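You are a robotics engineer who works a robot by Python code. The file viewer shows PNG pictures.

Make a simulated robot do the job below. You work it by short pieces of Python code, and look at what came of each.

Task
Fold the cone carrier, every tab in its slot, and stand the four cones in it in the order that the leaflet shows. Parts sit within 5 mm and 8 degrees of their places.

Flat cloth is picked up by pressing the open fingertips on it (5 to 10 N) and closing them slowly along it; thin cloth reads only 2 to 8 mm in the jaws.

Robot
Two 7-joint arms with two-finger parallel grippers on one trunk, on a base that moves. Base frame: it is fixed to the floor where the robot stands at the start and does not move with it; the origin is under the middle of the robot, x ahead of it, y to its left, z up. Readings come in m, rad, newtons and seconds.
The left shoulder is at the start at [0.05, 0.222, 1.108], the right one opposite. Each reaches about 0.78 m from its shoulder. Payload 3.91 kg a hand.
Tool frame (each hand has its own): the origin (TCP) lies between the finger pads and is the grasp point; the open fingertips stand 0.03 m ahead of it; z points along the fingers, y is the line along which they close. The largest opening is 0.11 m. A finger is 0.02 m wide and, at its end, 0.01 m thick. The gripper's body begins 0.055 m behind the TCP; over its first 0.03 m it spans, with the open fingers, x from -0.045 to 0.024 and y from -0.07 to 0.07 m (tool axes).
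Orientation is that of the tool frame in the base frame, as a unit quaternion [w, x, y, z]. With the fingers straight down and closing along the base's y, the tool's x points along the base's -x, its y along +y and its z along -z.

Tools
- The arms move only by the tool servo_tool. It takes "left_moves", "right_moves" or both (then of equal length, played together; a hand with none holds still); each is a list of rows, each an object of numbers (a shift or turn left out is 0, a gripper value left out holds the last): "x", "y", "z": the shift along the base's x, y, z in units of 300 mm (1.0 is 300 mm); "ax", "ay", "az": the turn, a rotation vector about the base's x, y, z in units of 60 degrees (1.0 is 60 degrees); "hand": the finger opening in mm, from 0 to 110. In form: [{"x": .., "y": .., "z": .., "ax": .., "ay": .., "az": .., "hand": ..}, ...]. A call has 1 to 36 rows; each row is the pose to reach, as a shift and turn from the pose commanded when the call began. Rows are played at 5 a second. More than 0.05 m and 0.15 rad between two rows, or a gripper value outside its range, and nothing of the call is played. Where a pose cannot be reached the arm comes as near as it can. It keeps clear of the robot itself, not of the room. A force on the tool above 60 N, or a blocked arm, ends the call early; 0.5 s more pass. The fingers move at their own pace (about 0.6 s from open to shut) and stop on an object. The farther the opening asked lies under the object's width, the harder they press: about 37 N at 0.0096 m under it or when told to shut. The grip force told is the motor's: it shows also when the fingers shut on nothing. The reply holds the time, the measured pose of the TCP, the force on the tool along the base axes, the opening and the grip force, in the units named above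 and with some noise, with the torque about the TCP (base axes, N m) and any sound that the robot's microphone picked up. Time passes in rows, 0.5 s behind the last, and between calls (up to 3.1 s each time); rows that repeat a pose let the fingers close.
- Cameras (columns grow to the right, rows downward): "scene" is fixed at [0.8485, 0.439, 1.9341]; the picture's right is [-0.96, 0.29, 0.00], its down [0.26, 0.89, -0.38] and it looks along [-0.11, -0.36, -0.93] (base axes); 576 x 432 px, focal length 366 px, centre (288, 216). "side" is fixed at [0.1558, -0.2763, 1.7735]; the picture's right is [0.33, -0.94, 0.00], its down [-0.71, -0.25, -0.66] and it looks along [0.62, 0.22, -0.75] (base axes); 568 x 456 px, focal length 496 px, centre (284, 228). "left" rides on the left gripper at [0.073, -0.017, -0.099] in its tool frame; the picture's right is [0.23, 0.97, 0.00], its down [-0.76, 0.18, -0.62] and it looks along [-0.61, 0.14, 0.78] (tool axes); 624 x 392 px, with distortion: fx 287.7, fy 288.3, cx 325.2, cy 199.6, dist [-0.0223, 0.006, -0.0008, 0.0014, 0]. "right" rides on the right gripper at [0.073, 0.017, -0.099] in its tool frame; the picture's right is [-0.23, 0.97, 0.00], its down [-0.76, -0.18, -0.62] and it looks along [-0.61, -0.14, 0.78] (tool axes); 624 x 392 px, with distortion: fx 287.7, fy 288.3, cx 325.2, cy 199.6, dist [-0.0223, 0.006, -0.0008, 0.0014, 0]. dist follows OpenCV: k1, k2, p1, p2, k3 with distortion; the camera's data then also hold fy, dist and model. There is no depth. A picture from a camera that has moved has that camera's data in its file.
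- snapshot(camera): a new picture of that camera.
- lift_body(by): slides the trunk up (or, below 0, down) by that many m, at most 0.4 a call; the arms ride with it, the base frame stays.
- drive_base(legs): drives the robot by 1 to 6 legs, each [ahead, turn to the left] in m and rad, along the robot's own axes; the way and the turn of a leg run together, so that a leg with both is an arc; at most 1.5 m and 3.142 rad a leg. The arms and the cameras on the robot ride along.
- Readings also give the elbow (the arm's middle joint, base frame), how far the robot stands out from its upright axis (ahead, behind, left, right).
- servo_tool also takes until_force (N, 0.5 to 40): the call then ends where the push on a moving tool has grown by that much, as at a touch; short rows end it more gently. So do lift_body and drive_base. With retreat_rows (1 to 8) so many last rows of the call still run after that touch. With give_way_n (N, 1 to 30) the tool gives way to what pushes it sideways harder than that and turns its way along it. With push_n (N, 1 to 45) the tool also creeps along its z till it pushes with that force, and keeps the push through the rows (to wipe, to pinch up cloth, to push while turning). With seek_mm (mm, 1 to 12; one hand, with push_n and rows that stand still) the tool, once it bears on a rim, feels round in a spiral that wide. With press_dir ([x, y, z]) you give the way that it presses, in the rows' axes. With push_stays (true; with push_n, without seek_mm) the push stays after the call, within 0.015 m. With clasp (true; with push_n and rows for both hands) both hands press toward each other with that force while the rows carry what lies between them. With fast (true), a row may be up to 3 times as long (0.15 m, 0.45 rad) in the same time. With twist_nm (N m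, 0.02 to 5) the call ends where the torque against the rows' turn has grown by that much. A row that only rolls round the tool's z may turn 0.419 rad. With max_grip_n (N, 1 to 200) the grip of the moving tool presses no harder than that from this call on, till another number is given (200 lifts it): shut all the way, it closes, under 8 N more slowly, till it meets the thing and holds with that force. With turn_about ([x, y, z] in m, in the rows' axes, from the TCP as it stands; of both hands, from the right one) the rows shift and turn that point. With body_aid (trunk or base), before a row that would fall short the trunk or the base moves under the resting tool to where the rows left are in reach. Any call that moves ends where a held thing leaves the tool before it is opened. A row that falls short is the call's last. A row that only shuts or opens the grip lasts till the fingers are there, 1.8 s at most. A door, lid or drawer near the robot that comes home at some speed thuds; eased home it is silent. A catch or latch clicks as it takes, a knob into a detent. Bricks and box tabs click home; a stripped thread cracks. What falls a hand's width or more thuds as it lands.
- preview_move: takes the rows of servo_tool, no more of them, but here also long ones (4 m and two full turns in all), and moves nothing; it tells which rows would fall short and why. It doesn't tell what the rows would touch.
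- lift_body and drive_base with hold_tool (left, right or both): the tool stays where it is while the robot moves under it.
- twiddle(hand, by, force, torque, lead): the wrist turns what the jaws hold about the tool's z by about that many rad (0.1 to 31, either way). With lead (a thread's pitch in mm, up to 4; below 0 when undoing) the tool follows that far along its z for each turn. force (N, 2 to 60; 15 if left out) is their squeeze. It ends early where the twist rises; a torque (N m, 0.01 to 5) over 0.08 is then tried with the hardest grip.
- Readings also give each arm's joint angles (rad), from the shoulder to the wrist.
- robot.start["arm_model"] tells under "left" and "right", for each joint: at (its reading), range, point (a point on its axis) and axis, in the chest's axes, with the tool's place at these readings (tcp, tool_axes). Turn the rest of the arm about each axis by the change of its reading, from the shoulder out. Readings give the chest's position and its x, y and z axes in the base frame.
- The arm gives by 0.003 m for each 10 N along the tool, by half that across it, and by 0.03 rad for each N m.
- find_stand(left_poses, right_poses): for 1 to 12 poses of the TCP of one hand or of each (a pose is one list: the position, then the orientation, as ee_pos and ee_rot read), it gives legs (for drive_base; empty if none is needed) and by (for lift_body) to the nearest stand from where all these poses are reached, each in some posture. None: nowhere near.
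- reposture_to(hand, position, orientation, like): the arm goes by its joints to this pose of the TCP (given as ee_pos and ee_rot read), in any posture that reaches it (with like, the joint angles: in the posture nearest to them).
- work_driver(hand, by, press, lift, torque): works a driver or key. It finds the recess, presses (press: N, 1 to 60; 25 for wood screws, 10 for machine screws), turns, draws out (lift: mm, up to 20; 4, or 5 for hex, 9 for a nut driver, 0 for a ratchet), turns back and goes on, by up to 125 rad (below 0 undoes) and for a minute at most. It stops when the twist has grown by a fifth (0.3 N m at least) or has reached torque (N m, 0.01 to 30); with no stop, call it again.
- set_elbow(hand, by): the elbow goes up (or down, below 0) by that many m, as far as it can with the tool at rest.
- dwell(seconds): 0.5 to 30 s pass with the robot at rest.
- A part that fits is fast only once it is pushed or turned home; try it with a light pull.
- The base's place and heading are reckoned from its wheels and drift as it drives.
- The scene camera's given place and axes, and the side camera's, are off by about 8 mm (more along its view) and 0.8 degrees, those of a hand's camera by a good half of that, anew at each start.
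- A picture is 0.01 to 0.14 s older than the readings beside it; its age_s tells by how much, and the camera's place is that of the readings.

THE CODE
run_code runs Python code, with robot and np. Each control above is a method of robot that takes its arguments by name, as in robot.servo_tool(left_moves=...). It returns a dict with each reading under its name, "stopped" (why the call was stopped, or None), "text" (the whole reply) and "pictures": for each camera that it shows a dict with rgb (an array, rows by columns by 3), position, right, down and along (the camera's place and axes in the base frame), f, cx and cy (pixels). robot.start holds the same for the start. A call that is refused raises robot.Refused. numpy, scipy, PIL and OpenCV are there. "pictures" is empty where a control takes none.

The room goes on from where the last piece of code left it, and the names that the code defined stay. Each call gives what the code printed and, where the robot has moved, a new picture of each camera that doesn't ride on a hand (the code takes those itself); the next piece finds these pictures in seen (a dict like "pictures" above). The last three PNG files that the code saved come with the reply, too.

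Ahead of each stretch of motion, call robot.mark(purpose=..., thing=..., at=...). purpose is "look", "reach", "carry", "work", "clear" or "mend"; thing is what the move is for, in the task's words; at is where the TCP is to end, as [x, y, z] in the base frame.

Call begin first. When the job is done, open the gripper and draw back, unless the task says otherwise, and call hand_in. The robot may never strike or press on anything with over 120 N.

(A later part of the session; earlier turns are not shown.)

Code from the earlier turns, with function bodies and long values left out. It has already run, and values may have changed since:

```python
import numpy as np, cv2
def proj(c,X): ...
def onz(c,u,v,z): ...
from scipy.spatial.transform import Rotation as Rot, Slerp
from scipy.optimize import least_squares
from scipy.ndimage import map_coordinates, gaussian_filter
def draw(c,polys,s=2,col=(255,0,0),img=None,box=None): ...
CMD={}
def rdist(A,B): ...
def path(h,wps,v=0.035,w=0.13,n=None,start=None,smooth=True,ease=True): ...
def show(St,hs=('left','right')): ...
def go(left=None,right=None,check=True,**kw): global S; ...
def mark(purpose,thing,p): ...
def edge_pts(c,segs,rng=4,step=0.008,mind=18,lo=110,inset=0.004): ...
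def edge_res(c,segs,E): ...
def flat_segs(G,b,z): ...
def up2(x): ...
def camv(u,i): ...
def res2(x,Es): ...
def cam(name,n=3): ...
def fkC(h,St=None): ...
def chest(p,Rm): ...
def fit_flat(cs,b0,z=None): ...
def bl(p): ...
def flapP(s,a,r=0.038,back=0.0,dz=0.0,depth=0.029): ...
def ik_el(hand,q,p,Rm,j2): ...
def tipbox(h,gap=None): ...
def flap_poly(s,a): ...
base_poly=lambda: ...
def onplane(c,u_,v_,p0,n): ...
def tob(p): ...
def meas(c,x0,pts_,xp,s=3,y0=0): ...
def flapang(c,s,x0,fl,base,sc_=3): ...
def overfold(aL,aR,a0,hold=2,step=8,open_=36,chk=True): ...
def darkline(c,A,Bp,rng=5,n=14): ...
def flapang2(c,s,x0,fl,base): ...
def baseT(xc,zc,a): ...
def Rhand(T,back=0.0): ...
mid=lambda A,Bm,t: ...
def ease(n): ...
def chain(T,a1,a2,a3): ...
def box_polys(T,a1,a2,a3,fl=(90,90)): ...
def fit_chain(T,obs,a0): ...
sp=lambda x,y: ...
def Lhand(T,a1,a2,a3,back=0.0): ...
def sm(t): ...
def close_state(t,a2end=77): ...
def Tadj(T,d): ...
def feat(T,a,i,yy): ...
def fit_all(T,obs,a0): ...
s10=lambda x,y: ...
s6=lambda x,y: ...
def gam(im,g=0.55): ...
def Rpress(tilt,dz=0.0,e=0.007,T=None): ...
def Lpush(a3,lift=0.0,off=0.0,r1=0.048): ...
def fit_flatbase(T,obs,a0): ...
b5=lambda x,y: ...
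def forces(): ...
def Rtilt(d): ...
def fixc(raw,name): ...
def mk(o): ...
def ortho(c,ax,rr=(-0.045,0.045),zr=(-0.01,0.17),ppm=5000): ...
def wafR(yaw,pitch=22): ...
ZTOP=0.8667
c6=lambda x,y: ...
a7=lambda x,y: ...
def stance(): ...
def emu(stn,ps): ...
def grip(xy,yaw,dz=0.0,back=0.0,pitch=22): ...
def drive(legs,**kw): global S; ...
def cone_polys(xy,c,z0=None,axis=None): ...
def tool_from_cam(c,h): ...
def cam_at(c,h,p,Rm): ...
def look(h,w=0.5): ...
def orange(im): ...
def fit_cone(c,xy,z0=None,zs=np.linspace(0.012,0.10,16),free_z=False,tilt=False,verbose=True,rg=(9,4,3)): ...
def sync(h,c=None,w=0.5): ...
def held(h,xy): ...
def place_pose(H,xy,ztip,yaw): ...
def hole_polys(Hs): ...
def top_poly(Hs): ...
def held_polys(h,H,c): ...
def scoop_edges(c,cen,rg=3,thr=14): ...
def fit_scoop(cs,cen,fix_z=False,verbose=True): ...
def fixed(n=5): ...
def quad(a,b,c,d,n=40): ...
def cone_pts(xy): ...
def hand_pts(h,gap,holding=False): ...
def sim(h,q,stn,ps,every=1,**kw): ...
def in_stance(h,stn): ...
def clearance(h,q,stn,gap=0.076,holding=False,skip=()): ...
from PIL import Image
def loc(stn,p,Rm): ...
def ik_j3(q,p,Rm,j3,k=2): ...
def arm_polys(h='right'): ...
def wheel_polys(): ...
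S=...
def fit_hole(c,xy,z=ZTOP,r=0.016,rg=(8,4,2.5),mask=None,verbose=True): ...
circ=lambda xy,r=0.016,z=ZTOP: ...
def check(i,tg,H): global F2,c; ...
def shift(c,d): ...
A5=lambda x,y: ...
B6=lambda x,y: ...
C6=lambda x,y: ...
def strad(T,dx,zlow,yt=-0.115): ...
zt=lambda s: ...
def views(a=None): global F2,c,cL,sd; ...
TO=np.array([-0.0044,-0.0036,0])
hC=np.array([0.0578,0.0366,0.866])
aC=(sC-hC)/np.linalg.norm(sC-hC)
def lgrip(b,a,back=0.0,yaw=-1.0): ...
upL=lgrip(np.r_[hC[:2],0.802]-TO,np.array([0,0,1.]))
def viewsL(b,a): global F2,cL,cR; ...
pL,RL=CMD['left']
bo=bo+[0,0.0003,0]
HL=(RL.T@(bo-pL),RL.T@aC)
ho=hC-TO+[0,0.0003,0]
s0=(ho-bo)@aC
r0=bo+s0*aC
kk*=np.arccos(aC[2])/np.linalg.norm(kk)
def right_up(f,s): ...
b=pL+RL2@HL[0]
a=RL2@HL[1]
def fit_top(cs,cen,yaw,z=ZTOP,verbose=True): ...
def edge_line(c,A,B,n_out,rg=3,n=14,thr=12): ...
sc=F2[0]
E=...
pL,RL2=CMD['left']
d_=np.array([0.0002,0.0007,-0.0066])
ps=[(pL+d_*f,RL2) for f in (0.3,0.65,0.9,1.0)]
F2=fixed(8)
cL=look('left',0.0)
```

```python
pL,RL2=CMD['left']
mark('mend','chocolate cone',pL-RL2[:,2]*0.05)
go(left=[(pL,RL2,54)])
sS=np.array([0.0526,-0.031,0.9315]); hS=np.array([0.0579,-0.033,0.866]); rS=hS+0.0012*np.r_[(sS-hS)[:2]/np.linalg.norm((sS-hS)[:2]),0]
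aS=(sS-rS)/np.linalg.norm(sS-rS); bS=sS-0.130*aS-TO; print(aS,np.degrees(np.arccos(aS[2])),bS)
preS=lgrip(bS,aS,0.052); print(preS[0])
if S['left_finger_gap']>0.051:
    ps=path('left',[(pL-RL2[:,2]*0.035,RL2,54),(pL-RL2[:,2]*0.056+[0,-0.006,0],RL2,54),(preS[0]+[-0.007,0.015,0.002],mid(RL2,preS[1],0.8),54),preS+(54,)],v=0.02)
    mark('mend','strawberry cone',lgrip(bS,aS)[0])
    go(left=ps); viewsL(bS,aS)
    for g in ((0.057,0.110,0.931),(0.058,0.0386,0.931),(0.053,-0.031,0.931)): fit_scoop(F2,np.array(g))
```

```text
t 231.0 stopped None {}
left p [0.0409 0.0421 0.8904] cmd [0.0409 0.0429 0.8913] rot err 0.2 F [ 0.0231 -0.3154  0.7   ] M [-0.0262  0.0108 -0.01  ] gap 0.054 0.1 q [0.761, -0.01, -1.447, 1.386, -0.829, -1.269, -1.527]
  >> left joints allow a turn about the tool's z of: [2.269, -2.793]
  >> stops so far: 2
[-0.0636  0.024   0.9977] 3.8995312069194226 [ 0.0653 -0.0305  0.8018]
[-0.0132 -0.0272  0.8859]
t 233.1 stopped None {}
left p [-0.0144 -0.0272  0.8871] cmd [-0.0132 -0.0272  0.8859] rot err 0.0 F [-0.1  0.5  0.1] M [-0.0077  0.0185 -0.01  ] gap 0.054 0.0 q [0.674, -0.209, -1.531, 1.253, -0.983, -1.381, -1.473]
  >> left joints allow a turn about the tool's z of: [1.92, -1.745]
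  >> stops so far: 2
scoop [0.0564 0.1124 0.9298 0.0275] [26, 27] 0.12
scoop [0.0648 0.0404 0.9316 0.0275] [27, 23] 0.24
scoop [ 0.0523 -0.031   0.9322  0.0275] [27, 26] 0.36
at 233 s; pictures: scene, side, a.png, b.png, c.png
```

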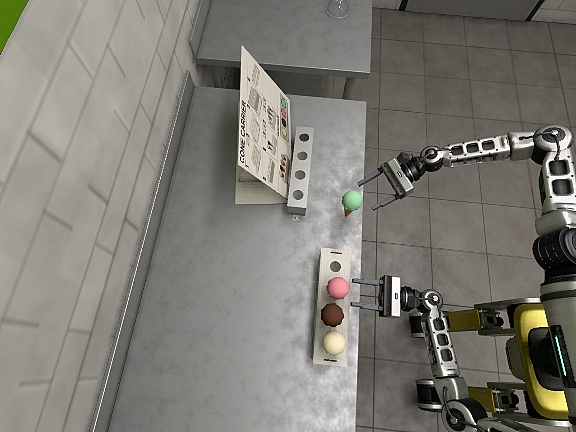

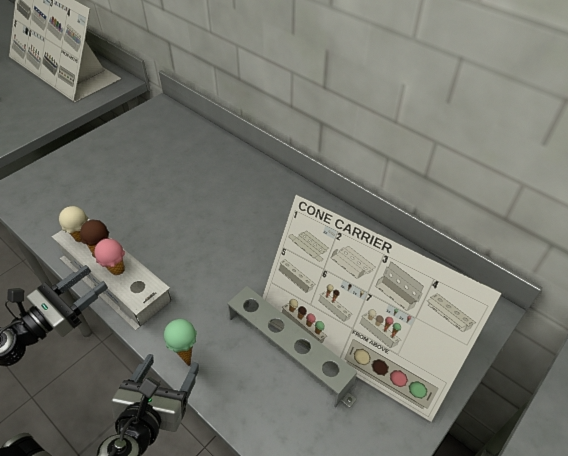

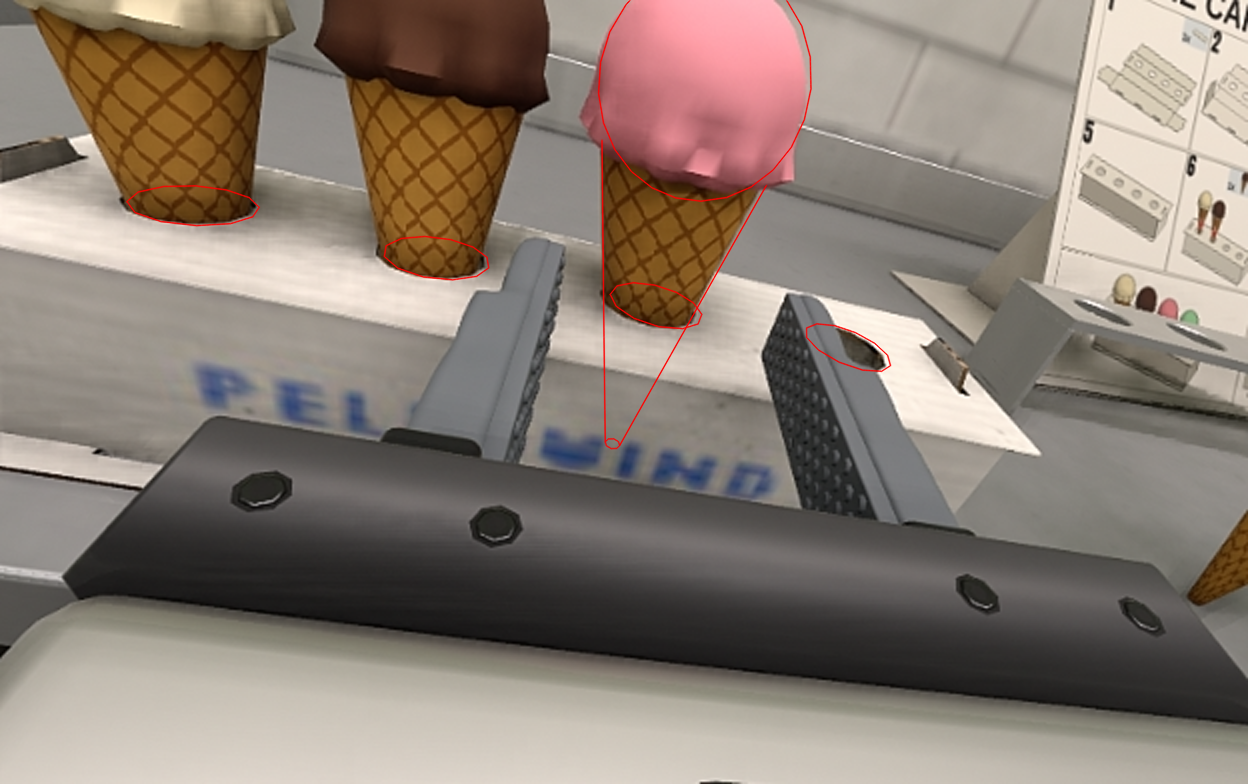

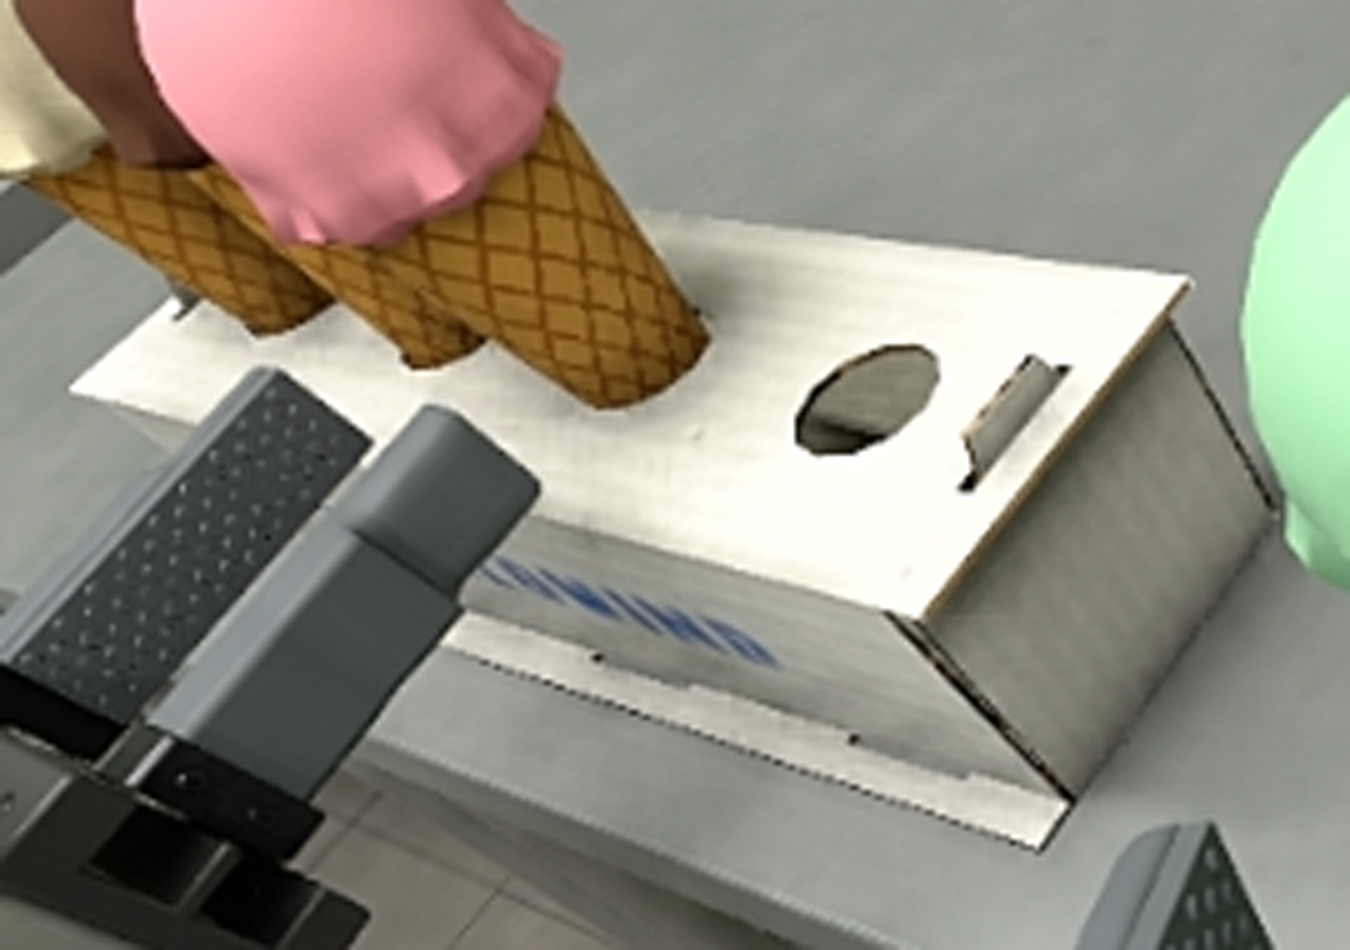

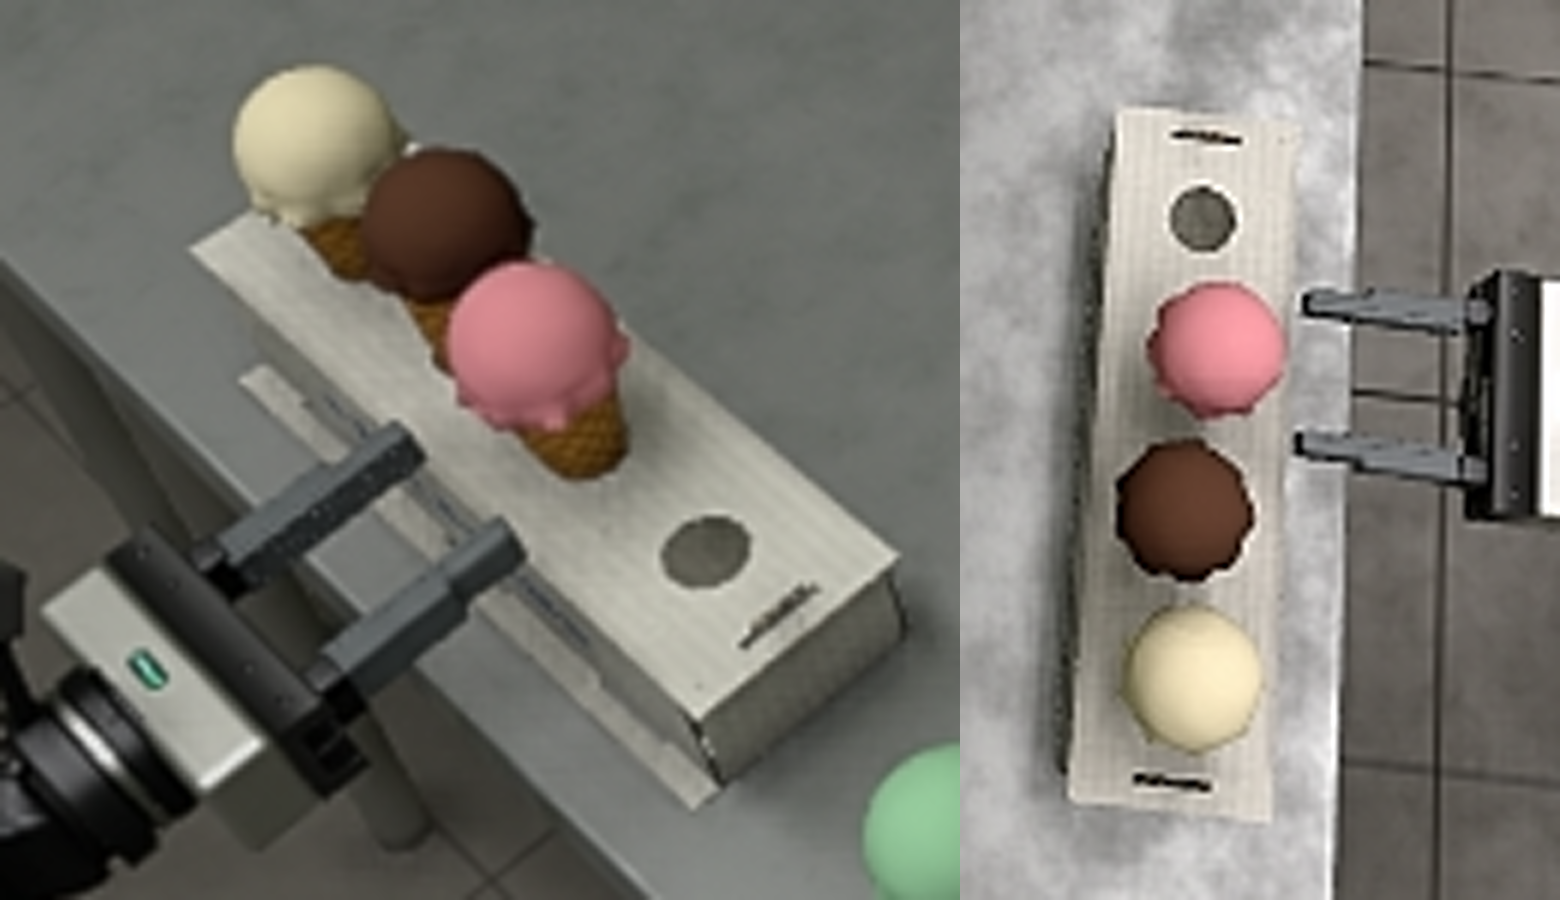

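```python
def wafer_pt(c,b,a,z,s):
    v=b+a*z-c['position']; e=np.cross(v,a); d=np.linalg.norm(e); e/=d; r=0.003+0.192*z; k=np.clip((r+0.192*-(v@a))/d,-.9,.9); f=-np.cross(a,e); f=f if f@v<0 else -f
    return b+a*z+r*(s*e*np.sqrt(1-k*k)+k*f)
def wafer_edges(c,b,a,zs,rg,sides=(1,-1)):
    g=orange(c['rgb']); M=[]
    for z in zs:
        for s in sides:
            uv,u2,uc=proj(c,[wafer_pt(c,b,a,z,s),wafer_pt(c,b,a,z+0.002,s),b+a*z]); d=(u2-uv)/np.linalg.norm(u2-uv); n=np.array([-d[1],d[0]]); n=n if n@(uc-uv)>0 else -n
            if not(4<uv[0]<620 and 4<uv[1]<388): continue
            t=np.arange(-rg-2,rg+2.01,.25); pr=np.mean([map_coordinates(g,[uv[1]+t*n[1]+k*d[1]-.5,uv[0]+t*n[0]+k*d[0]-.5],order=1) for k in(-1,0,1)],0)
            gr=pr[6:]-pr[:-6]; j=np.argmax(gr)
            if gr[j]<0.12 or j<2 or j>len(gr)-3 or pr[:max(1,j-3)].max()>0.45*pr.max(): continue
            wv=np.clip(gr[max(0,j-5):j+6]-0.4*gr[j],0,None); M.append((z,s,uv+n*(wv@t[3:-3][max(0,j-5):j+6])/wv.sum(),n))
    return M
def fit_axis(cams,scoop,a0,zs=np.linspace(0.060,0.104,23),offs=None,so=0.003,verbose=True):
    """axis of a cone through the given scoop centre (odometry frame); every camera may be shifted a little"""
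    x=np.r_[a0[:2]/a0[2],np.zeros(2*len(cams))] if offs is None else np.r_[a0[:2]/a0[2],np.ravel(offs)]; o0=x[2:].copy()
    def ba(x): a=np.r_[x[:2],1]; a/=np.linalg.norm(a); return scoop-0.130*a,a
    for rg in (5,3,2):
        b,a=ba(x); Ms=[wafer_edges(shift(c,np.r_[x[2+2*i:4+2*i],0]),b,a,[z for z in zs if (b+a*z)[2]>ZTOP+0.003],rg) for i,c in enumerate(cams)]
        def f(x):
            b,a=ba(x); r_=[]
            for i,(c,M) in enumerate(zip(cams,Ms)):
                cc=shift(c,np.r_[x[2+2*i:4+2*i],0]); r_+=[(proj(cc,wafer_pt(cc,b,a,z,s))[0]-m)@n for z,s,m,n in M]
            return np.r_[r_,(x[2:]-o0)/so*0.3,(x[:2]-a0[:2]/a0[2])*0.5]
        s_=least_squares(f,x,loss='soft_l1',f_scale=0.3,x_scale=0.01); x=s_.x
    b,a=ba(x)
    if verbose: print('tilt deg',np.degrees(x[:2]).round(1),'tip(true)',(b+TO).round(4),'offs',x[2:].round(4),[(sum(m[1]==1 for m in M),sum(m[1]==-1 for m in M)) for M in Ms],'med',np.median(np.abs(s_.fun)).round(2))
    return b,a,x[2:],Ms
cR=cam_at(cam('right',8),'right',*CMD['right']); cL=cam_at(cam('left',8),'left',*CMD['left']); F2=fixed(10)
x4,M=fit_hole(cR,[0.0615,-0.101],rg=(4,3,2)); oR=np.array([0.0577,-0.1045])-TO[:2]-x4; print('right cam offset',oR)
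res_={}
for k,g,a0 in (('van',(0.0564,0.111,0.931),(0,0,1)),('choc',(0.0648,0.0404,0.931),(0.085,0.02,1)),('str',(0.0524,-0.031,0.931),(-0.064,0.024,1))):
    s2=fit_scoop(F2,np.array(g),fix_z=True); res_[k]=fit_axis([cR,cL],s2-TO,np.array(a0,float),offs=[oR,[0,0]])
imR=cR['rgb']; pl=[[np.array(onz(cR,*m[2],0.9))] for k in res_ for m in res_[k][3][0]]
Image.fromarray(draw(cR,pl,8,box=(0,0,160,100))).save('a.png')
pl=[[np.array(onz(cL,*m[2],0.9))] for k in res_ for m in res_[k][3][1]]
Image.fromarray(draw(cL,pl,3,box=(0,0,420,200))).save('b.png')
```

```text
hole [ 0.0638 -0.0975] 20 med 0.0002
right cam offset [-0.0017 -0.0034]
scoop [0.0564 0.1119 0.931  0.0274] [26, 27] 0.14
tilt deg [-0.3 -0.3] tip(true) [0.0571 0.1126 0.801 ] offs [-0.004  -0.003  -0.0063 -0.0007] [(0, 18), (18, 18)] med 0.11
scoop [0.0649 0.0405 0.931  0.0276] [27, 22] 0.23
tilt deg [6.4 1.4] tip(true) [0.0505 0.0374 0.8018] offs [-0.0031 -0.003  -0.0057 -0.0013] [(0, 6), (18, 18)] med 0.11
scoop [ 0.0529 -0.0308  0.931   0.0277] [27, 25] 0.32
tilt deg [-2.1  1.7] tip(true) [ 0.0576 -0.0346  0.8012] offs [-0.005  -0.0098 -0.0062  0.0002] [(18, 9), (18, 18)] med 0.12
at 233 s; pictures: a.png, b.png
```

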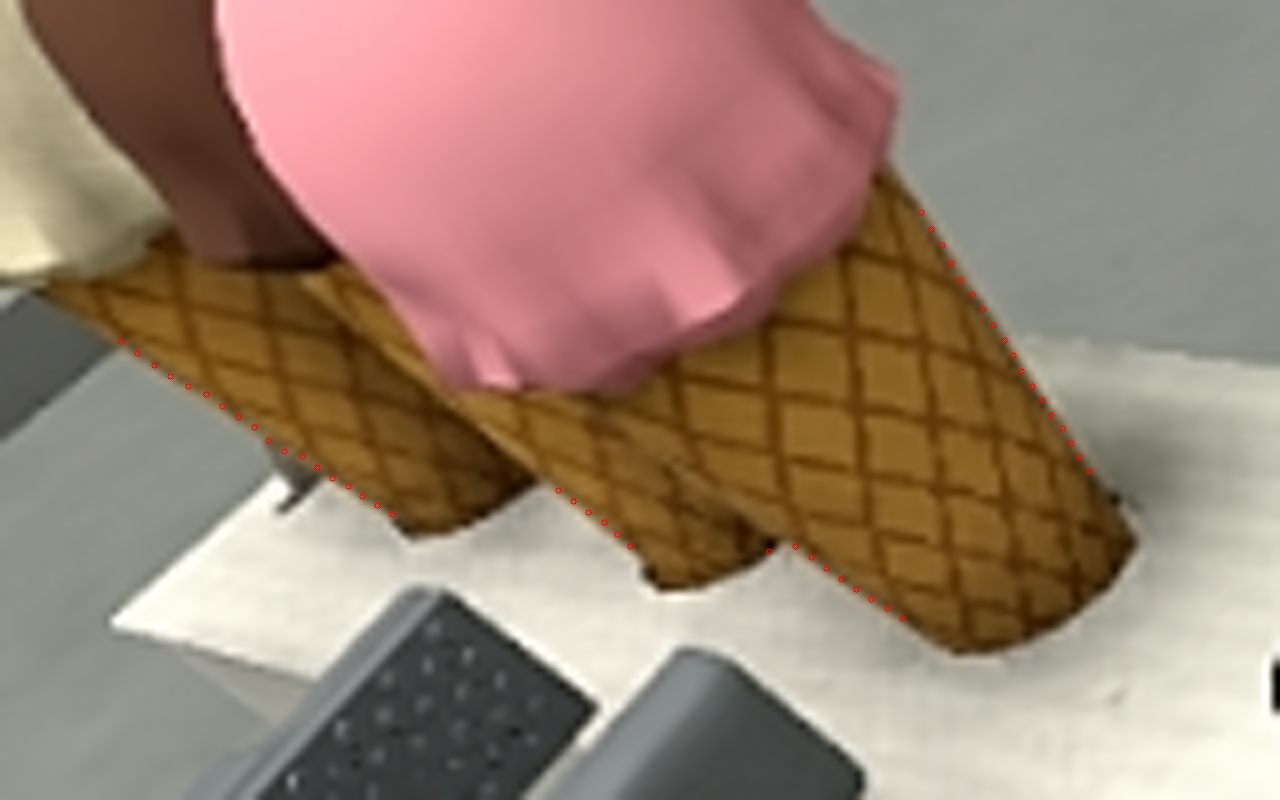

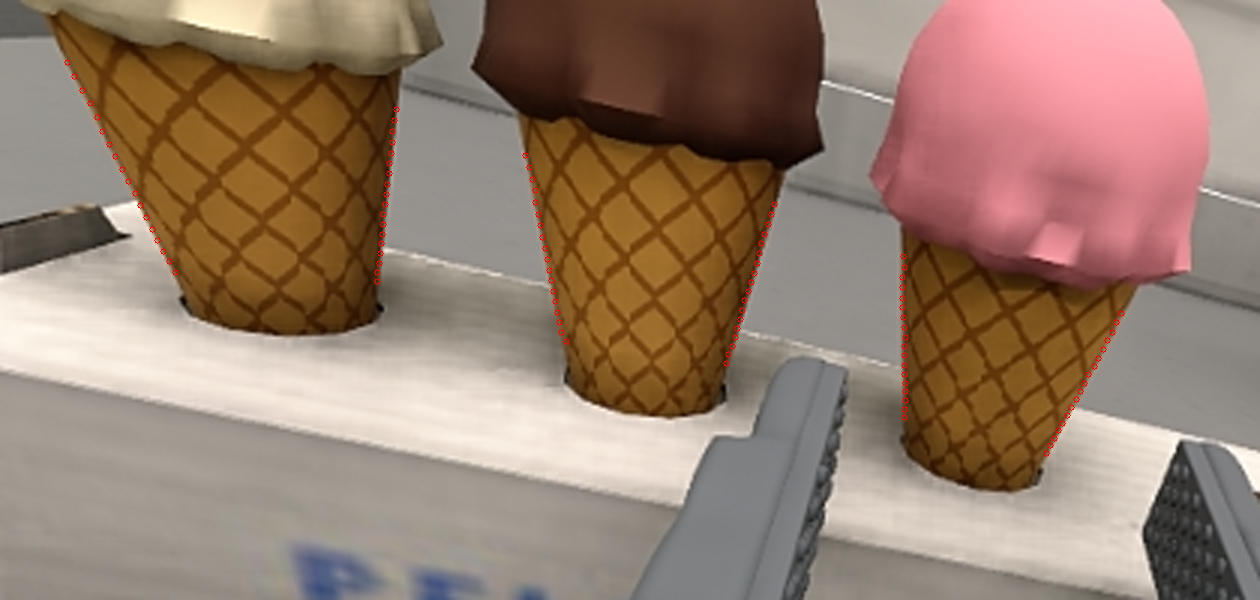

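```python
def edge_tilt(scoop,ty,pts,c):
    pts=np.array(pts)/8; d=(pts[-1]-pts[0]); sl=np.degrees(np.arctan2(d[1],d[0])); out=[]
    for tx in (-4,-2,0,2,4,6):
        a=np.array([np.tan(np.radians(tx)),np.tan(np.radians(ty)),1]); a/=np.linalg.norm(a); b=scoop-TO-0.13*a
        u=proj(c,[wafer_pt(c,b,a,0.108,-1),wafer_pt(c,b,a,0.070,-1)]); e=u[1]-u[0]; out.append(np.degrees(np.arctan2(e[1],e[0])))
    return np.interp(sl,out,(-4,-2,0,2,4,6)),sl,np.round(out,1)
cc=shift(cR,np.r_[oR,0])
print(edge_tilt(np.array([0.0564,0.1119,0.931]),-0.3,[(45,291),(393,515)],cc))
print(edge_tilt(np.array([0.0649,0.0405,0.931]),1.4,[(303,281),(630,546)],cc))
print(edge_tilt(np.array([0.0526,-0.031,0.931]),1.7,[(672,470),(902,618)],cc))
Image.fromarray(draw(cR,[],16,img=gam(cR['rgb'],0.8),box=(25,25,105,80))).save('a.png')
```

```text
(np.float64(0.940639306750616), np.float64(32.76849907876982), array([29.7, 30.9, 32.2, 33.4, 34.7, 35.9]))
(np.float64(6.0), np.float64(39.021223962060446), array([31.8, 33.1, 34.4, 35.7, 37. , 38.3]))
(np.float64(-3.201570895159331), np.float64(32.760400163068155), array([32.2, 33.6, 35. , 36.3, 37.7, 39.1]))
at 233 s; pictures: a.png
```

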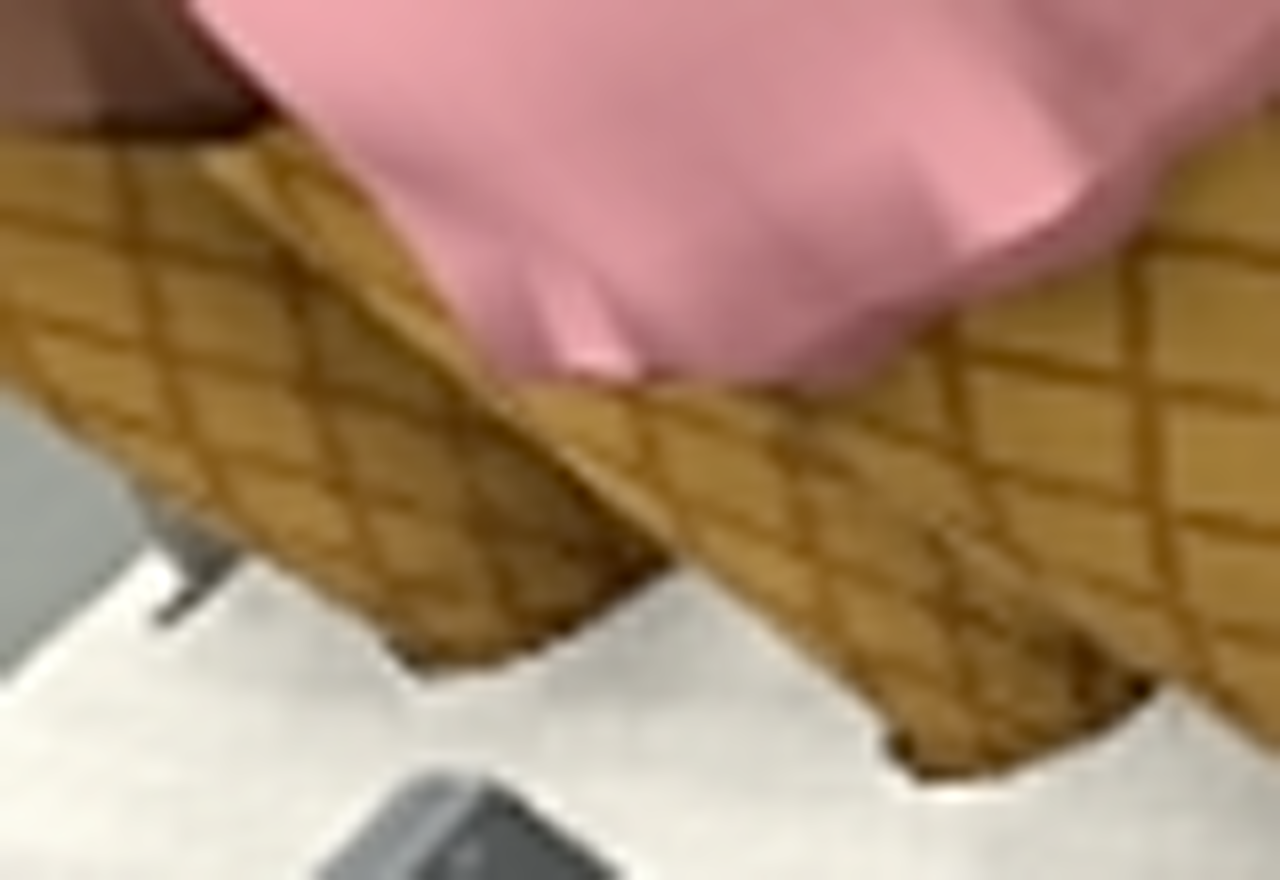

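```python
BI=np.array([0.0012,0,0])
aC=np.array([np.tan(np.radians(5.7)),np.tan(np.radians(1.4)),1]); aC/=np.linalg.norm(aC); tipC=np.array([0.0649,0.0405,0.9308])+BI-0.13*aC; print(tipC)
bo=tipC-TO+[0,0.0005,0]; PA=0.011; gL=lgrip(bo,aC); pr=lgrip(bo,aC,0.052); pL,RL=CMD['left']; print(pr[0],gL[0])
ps=path('left',[(np.array([-0.018,0.015,0.893]),mid(RL,pr[1],0.6),54),pr+(54,)],v=0.022,n=5)
ps+=path('left',[gL+(54,)],start=pr,n=5)
mark('mend','chocolate cone',gL[0])
go(left=ps); forces(); viewsL(bo,aC)
s2=fit_scoop(F2,np.array([0.0649,0.0405,0.931]),fix_z=True)
r_=fit_axis([cL],s2+BI-TO,aC,offs=[[-0.005,0]])
```

```text
[0.0532 0.0373 0.8015]
[-0.0042  0.045   0.897 ] [0.0475 0.044  0.8919]
t 235.5 stopped None {}
left p [0.0478 0.0429 0.8934] cmd [0.0475 0.044  0.8919] rot err 0.3 F [0.5154 0.3231 0.2   ] M [-0.0131  0.0054  0.03  ] gap 0.054 0.1 q [0.764, -0.012, -1.382, 1.417, -0.714, -1.243, -1.604]
  >> left joints allow a turn about the tool's z of: [2.269, -2.094]
  >> stops so far: 2
left mean F [0.5154 0.3231 0.2   ] M [-0.0131  0.0054  0.03  ] [0.0478 0.0429 0.8934]
right mean F [-0.5539 -0.2307 -0.9   ] M [-0.0015 -0.0223 -0.01  ] [-0.0357 -0.3298  0.9188]
scoop [0.0646 0.04   0.931  0.0279] [26, 23] 0.26
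tilt deg [8.6 1.1] tip(true) [0.0466 0.0376 0.8025] offs [-0.0045 -0.0015] [(16, 17)] med 0.14
at 236 s; pictures: scene, side, a.png, b.png, c.png
```

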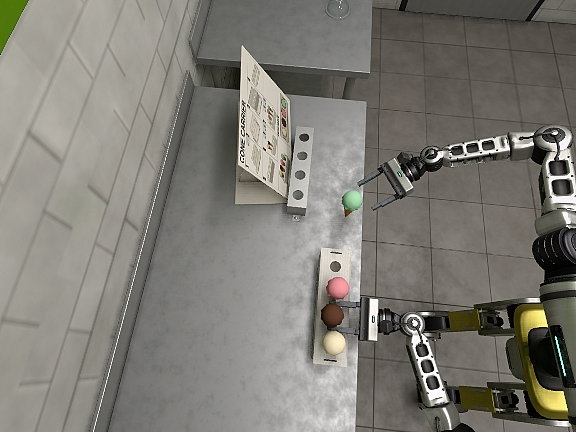

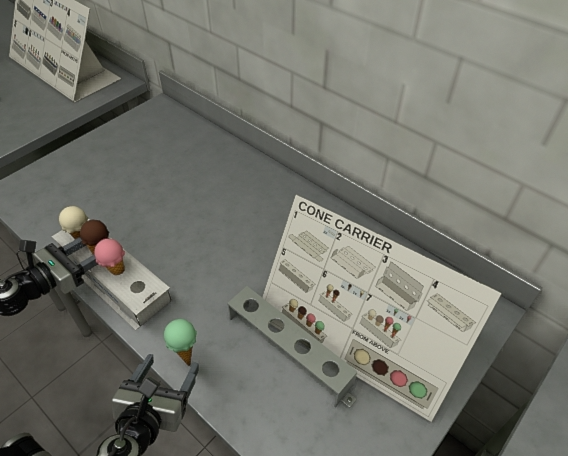

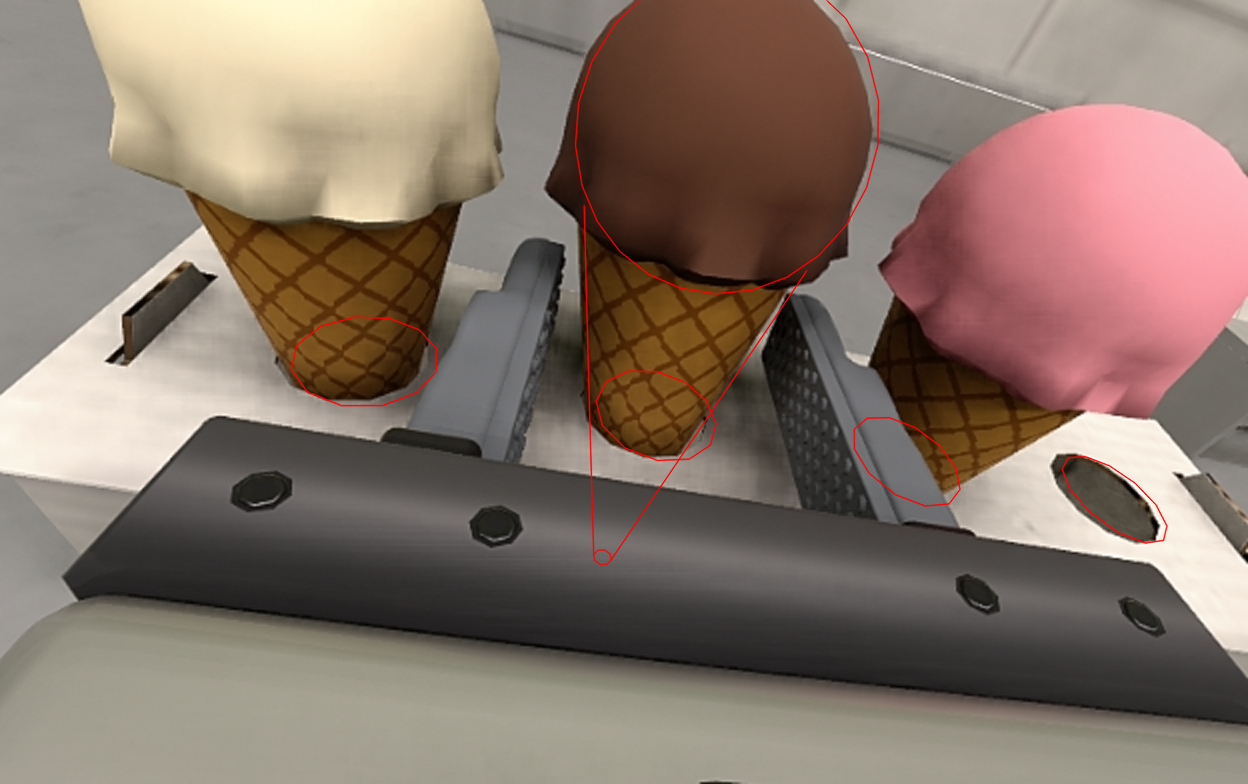

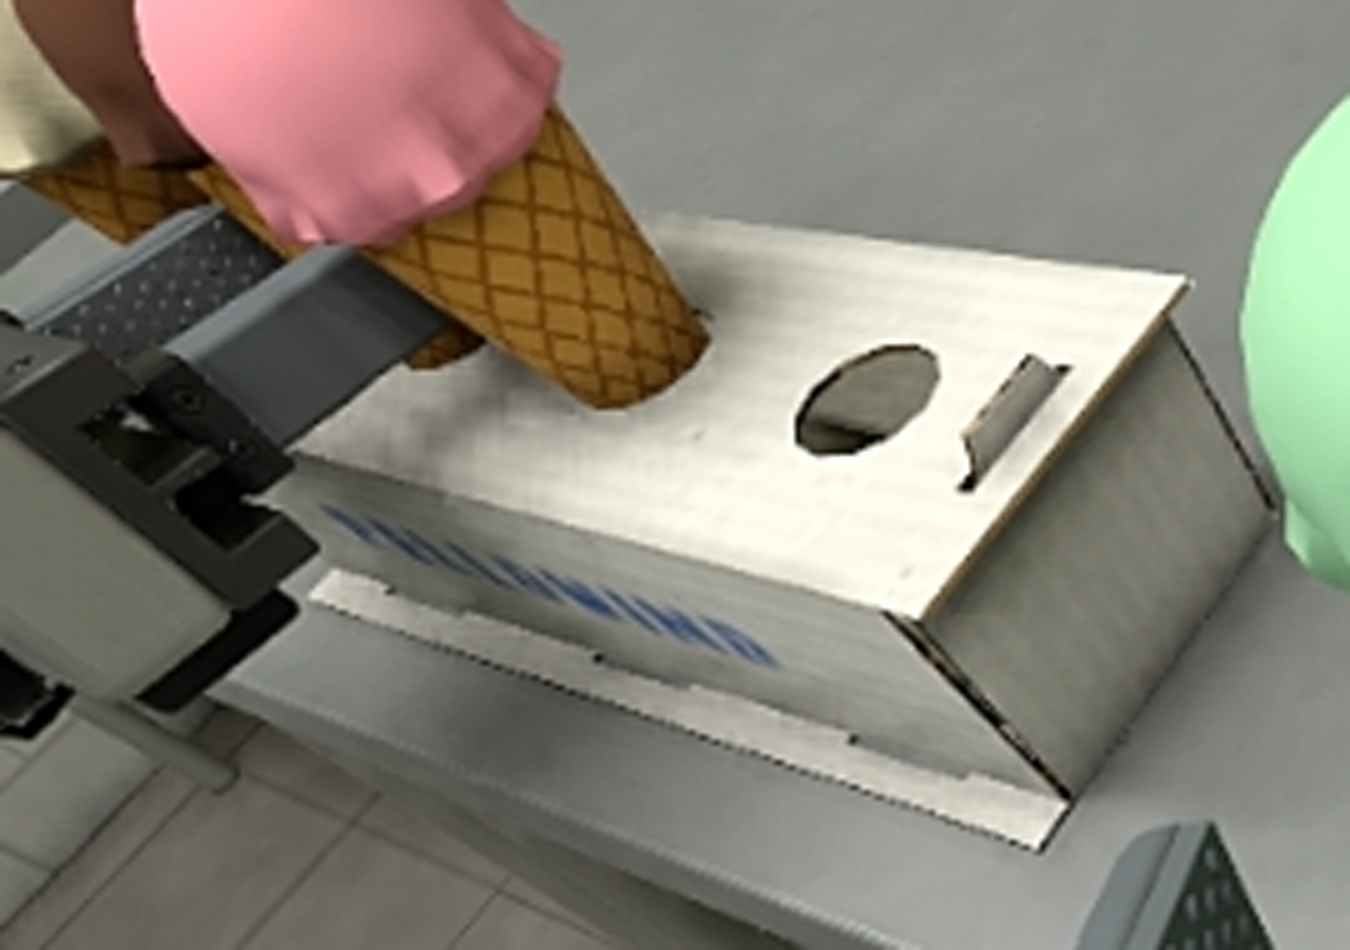

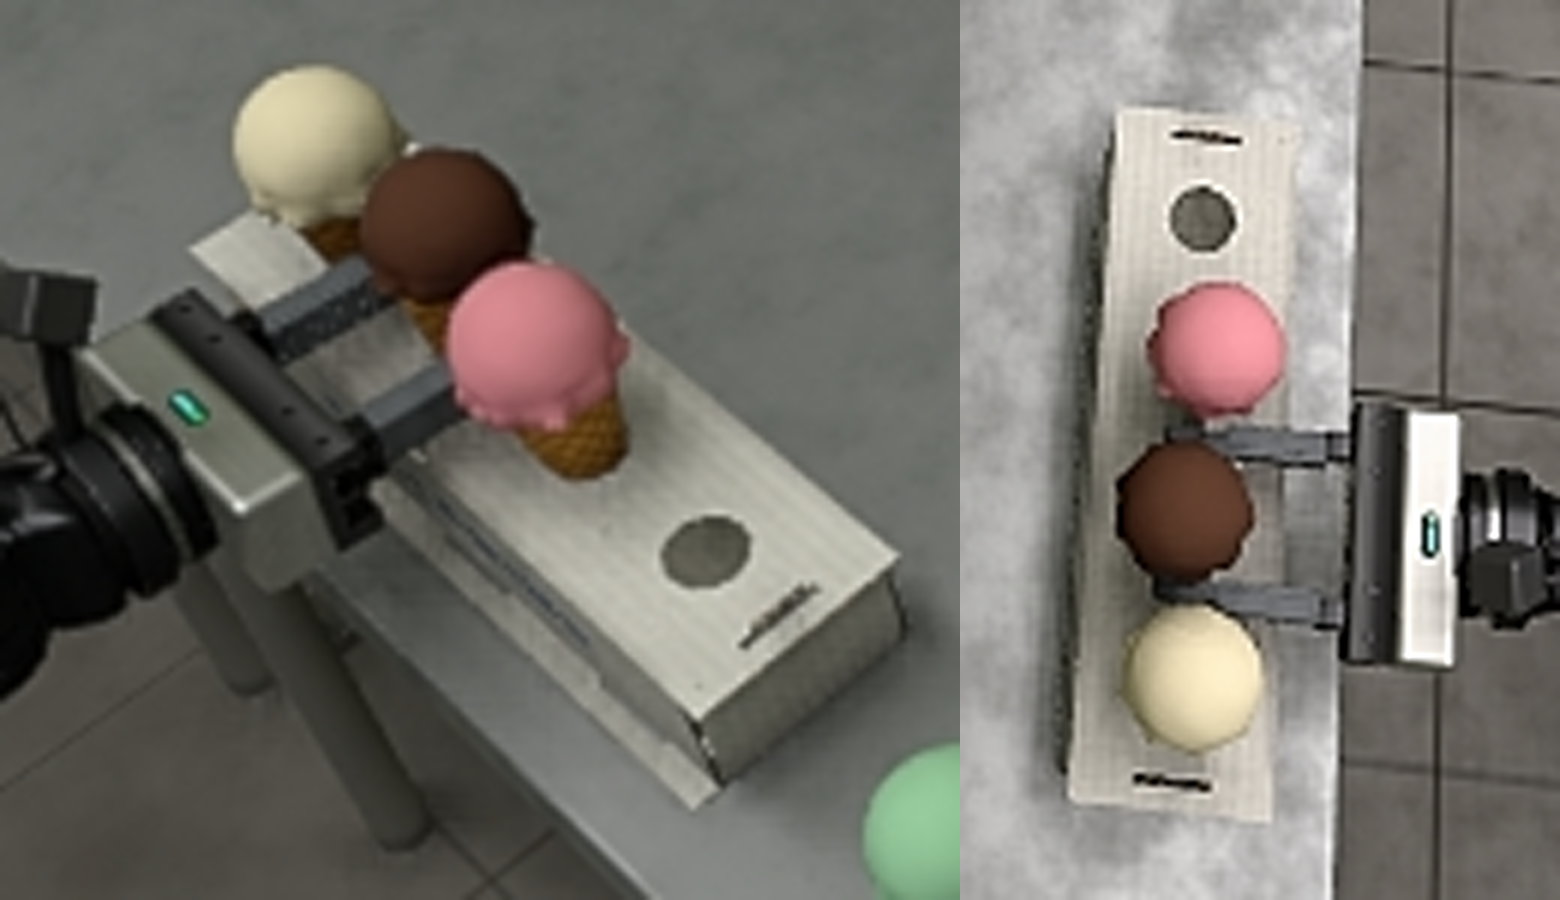

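```python
pL,RL=CMD['left']; dY=np.array([0,(bo+0.089*aC)[1]+0.0014-(pL+RL[:,2]*(0.03-PA))[1],0]); print(dY)
pL=pL+dY; bo=bo+[0,0.0014,0]
mark('mend','chocolate cone',pL)
go(left=[(pL,RL,51),(pL,RL,0)],max_grip_n=7.5); forces()
F2=fixed(10); s3=fit_scoop(F2,np.array([0.0649,0.0405,0.931]),fix_z=True); print('scoop moved',s3-s2)
cL=look('left',0.0); cR=look('right',0.0)
Image.fromarray(draw(cL,cone_polys(bo,cL,bo[2],aC),2)).save('a.png'); Image.fromarray(draw(cR,[],5,box=(0,0,270,190))).save('b.png')
```

```text
[0.     0.0018 0.    ]
t 236.7 stopped None {}
left p [0.0491 0.0452 0.8928] cmd [0.048  0.0454 0.8922] rot err 0.1 F [ 0.3308  0.2461 -0.1   ] M [-0.0108 -0.0262  0.07  ] gap 0.0444 7.9 q [0.763, -0.005, -1.381, 1.426, -0.712, -1.243, -1.607]
  >> left joints allow a turn about the tool's z of: [2.443, -2.094]
  >> stops so far: 2
left mean F [ 0.3308  0.2461 -0.1   ] M [-0.0108 -0.0262  0.07  ] [0.0491 0.0452 0.8928]
right mean F [-0.0846 -0.5769  0.6   ] M [ 0.0185  0.0077 -0.01  ] [-0.0357 -0.3296  0.919 ]
scoop [0.0718 0.0407 0.931  0.0275] [26, 26] 0.61
scoop moved [ 0.0072  0.0007 -0.    ]
at 237 s; pictures: scene, side, a.png, b.png
```

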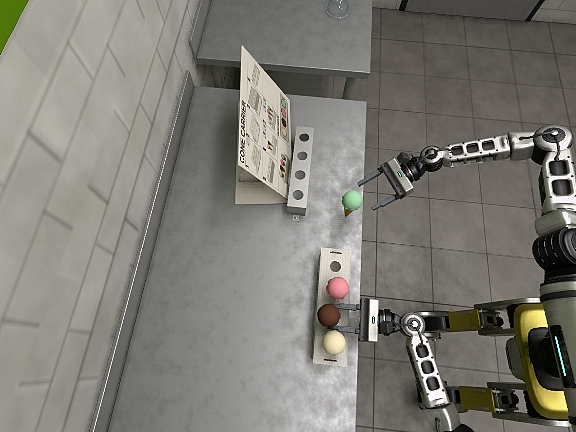

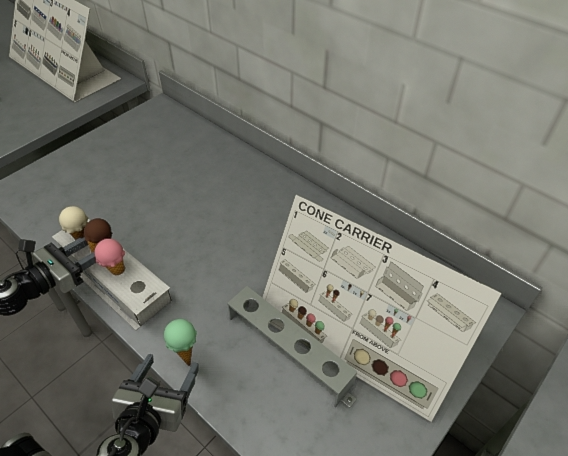

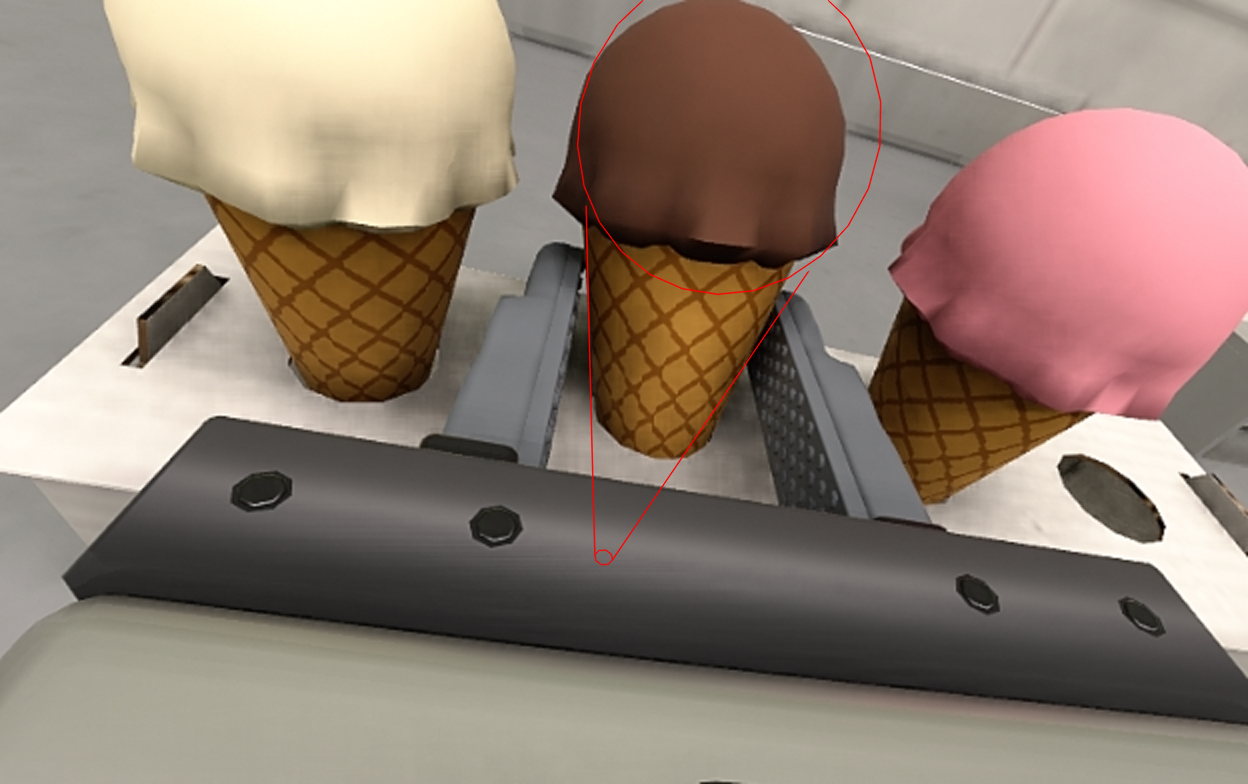

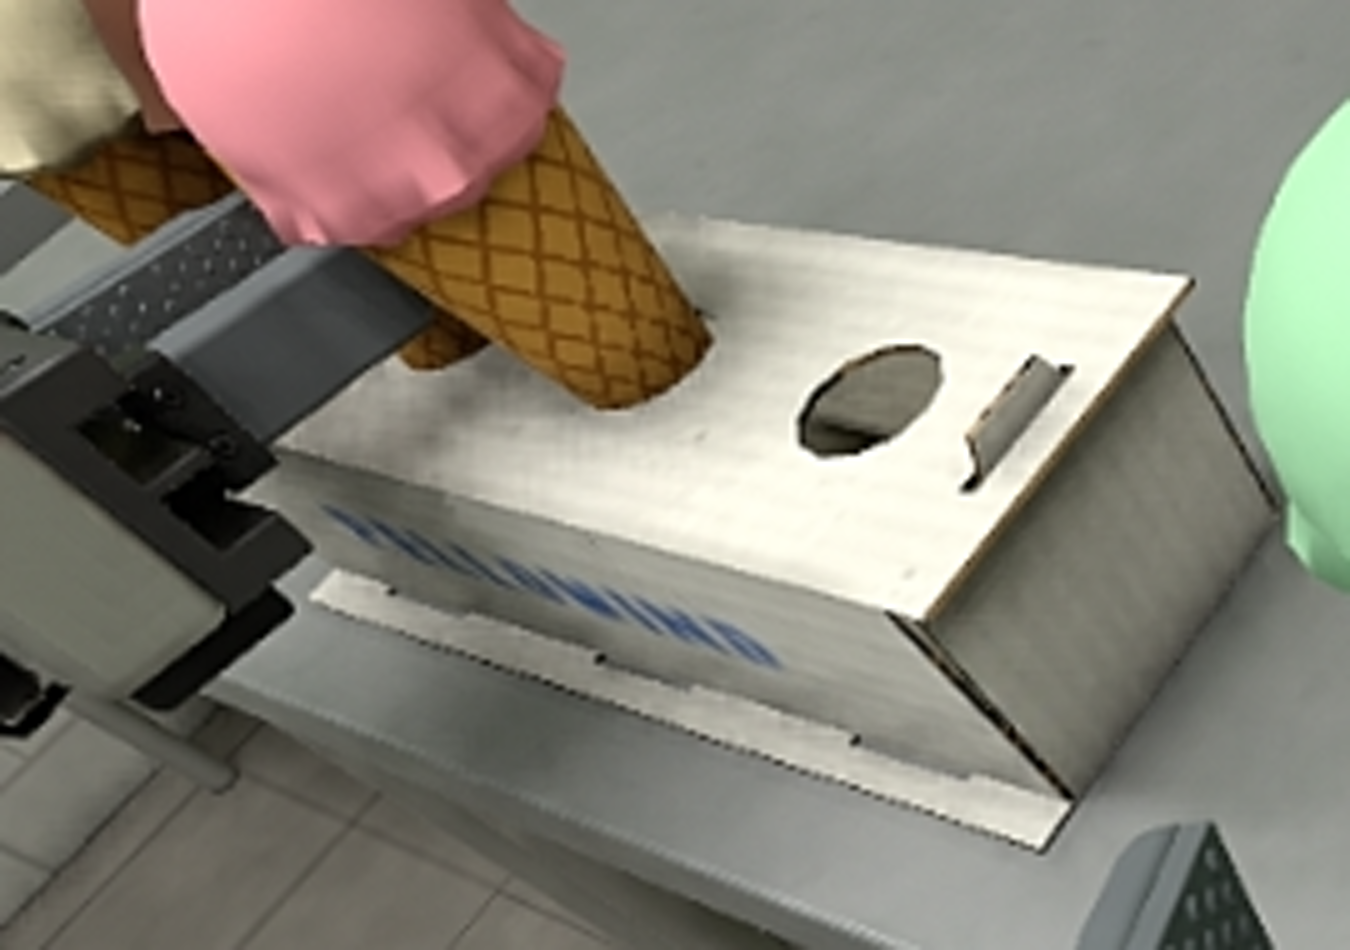

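```python
F2=fixed(12); s3=fit_scoop(F2,np.array([0.073,0.0407,0.928])); s3=fit_scoop(F2,s3)
pL,RL=CMD['left']
padsL=lambda g:[[pL+TO+RL@[x,sg*(g/2+t),z] for x,z,t in ((.01,-.04,0),(.01,.03,0),(.01,.03,0.009),(.01,0.005,0.01))] for sg in (1,-1)]
print('tip model',(pL+TO+RL@[0.01,0,0.03]))
Image.fromarray(np.hstack([draw(F2[0],padsL(0.0444),14,box=(315,290,375,350)),draw(F2[1],padsL(0.0444),14,box=(65,215,125,275))])).save('a.png')
x4,M=fit_hole(cL,[0.064,-0.101],rg=(6,4,3)); print('left cam: true-odo',np.array([0.0577,-0.1045])-x4)
Image.fromarray(draw(cL,[],5,img=gam(cL['rgb'],0.8),box=(220,60,460,250))).save('b.png')
```

```text
scoop [0.0726 0.0413 0.9288 0.0275] [26, 27] 0.49
scoop [0.0726 0.0413 0.9291 0.0275] [26, 26] 0.52
tip model [0.0744 0.0415 0.8992]
hole [ 0.0622 -0.0998] 17 med 0.0002
left cam: true-odo [-0.0045 -0.0047]
at 237 s; pictures: a.png, b.png
```

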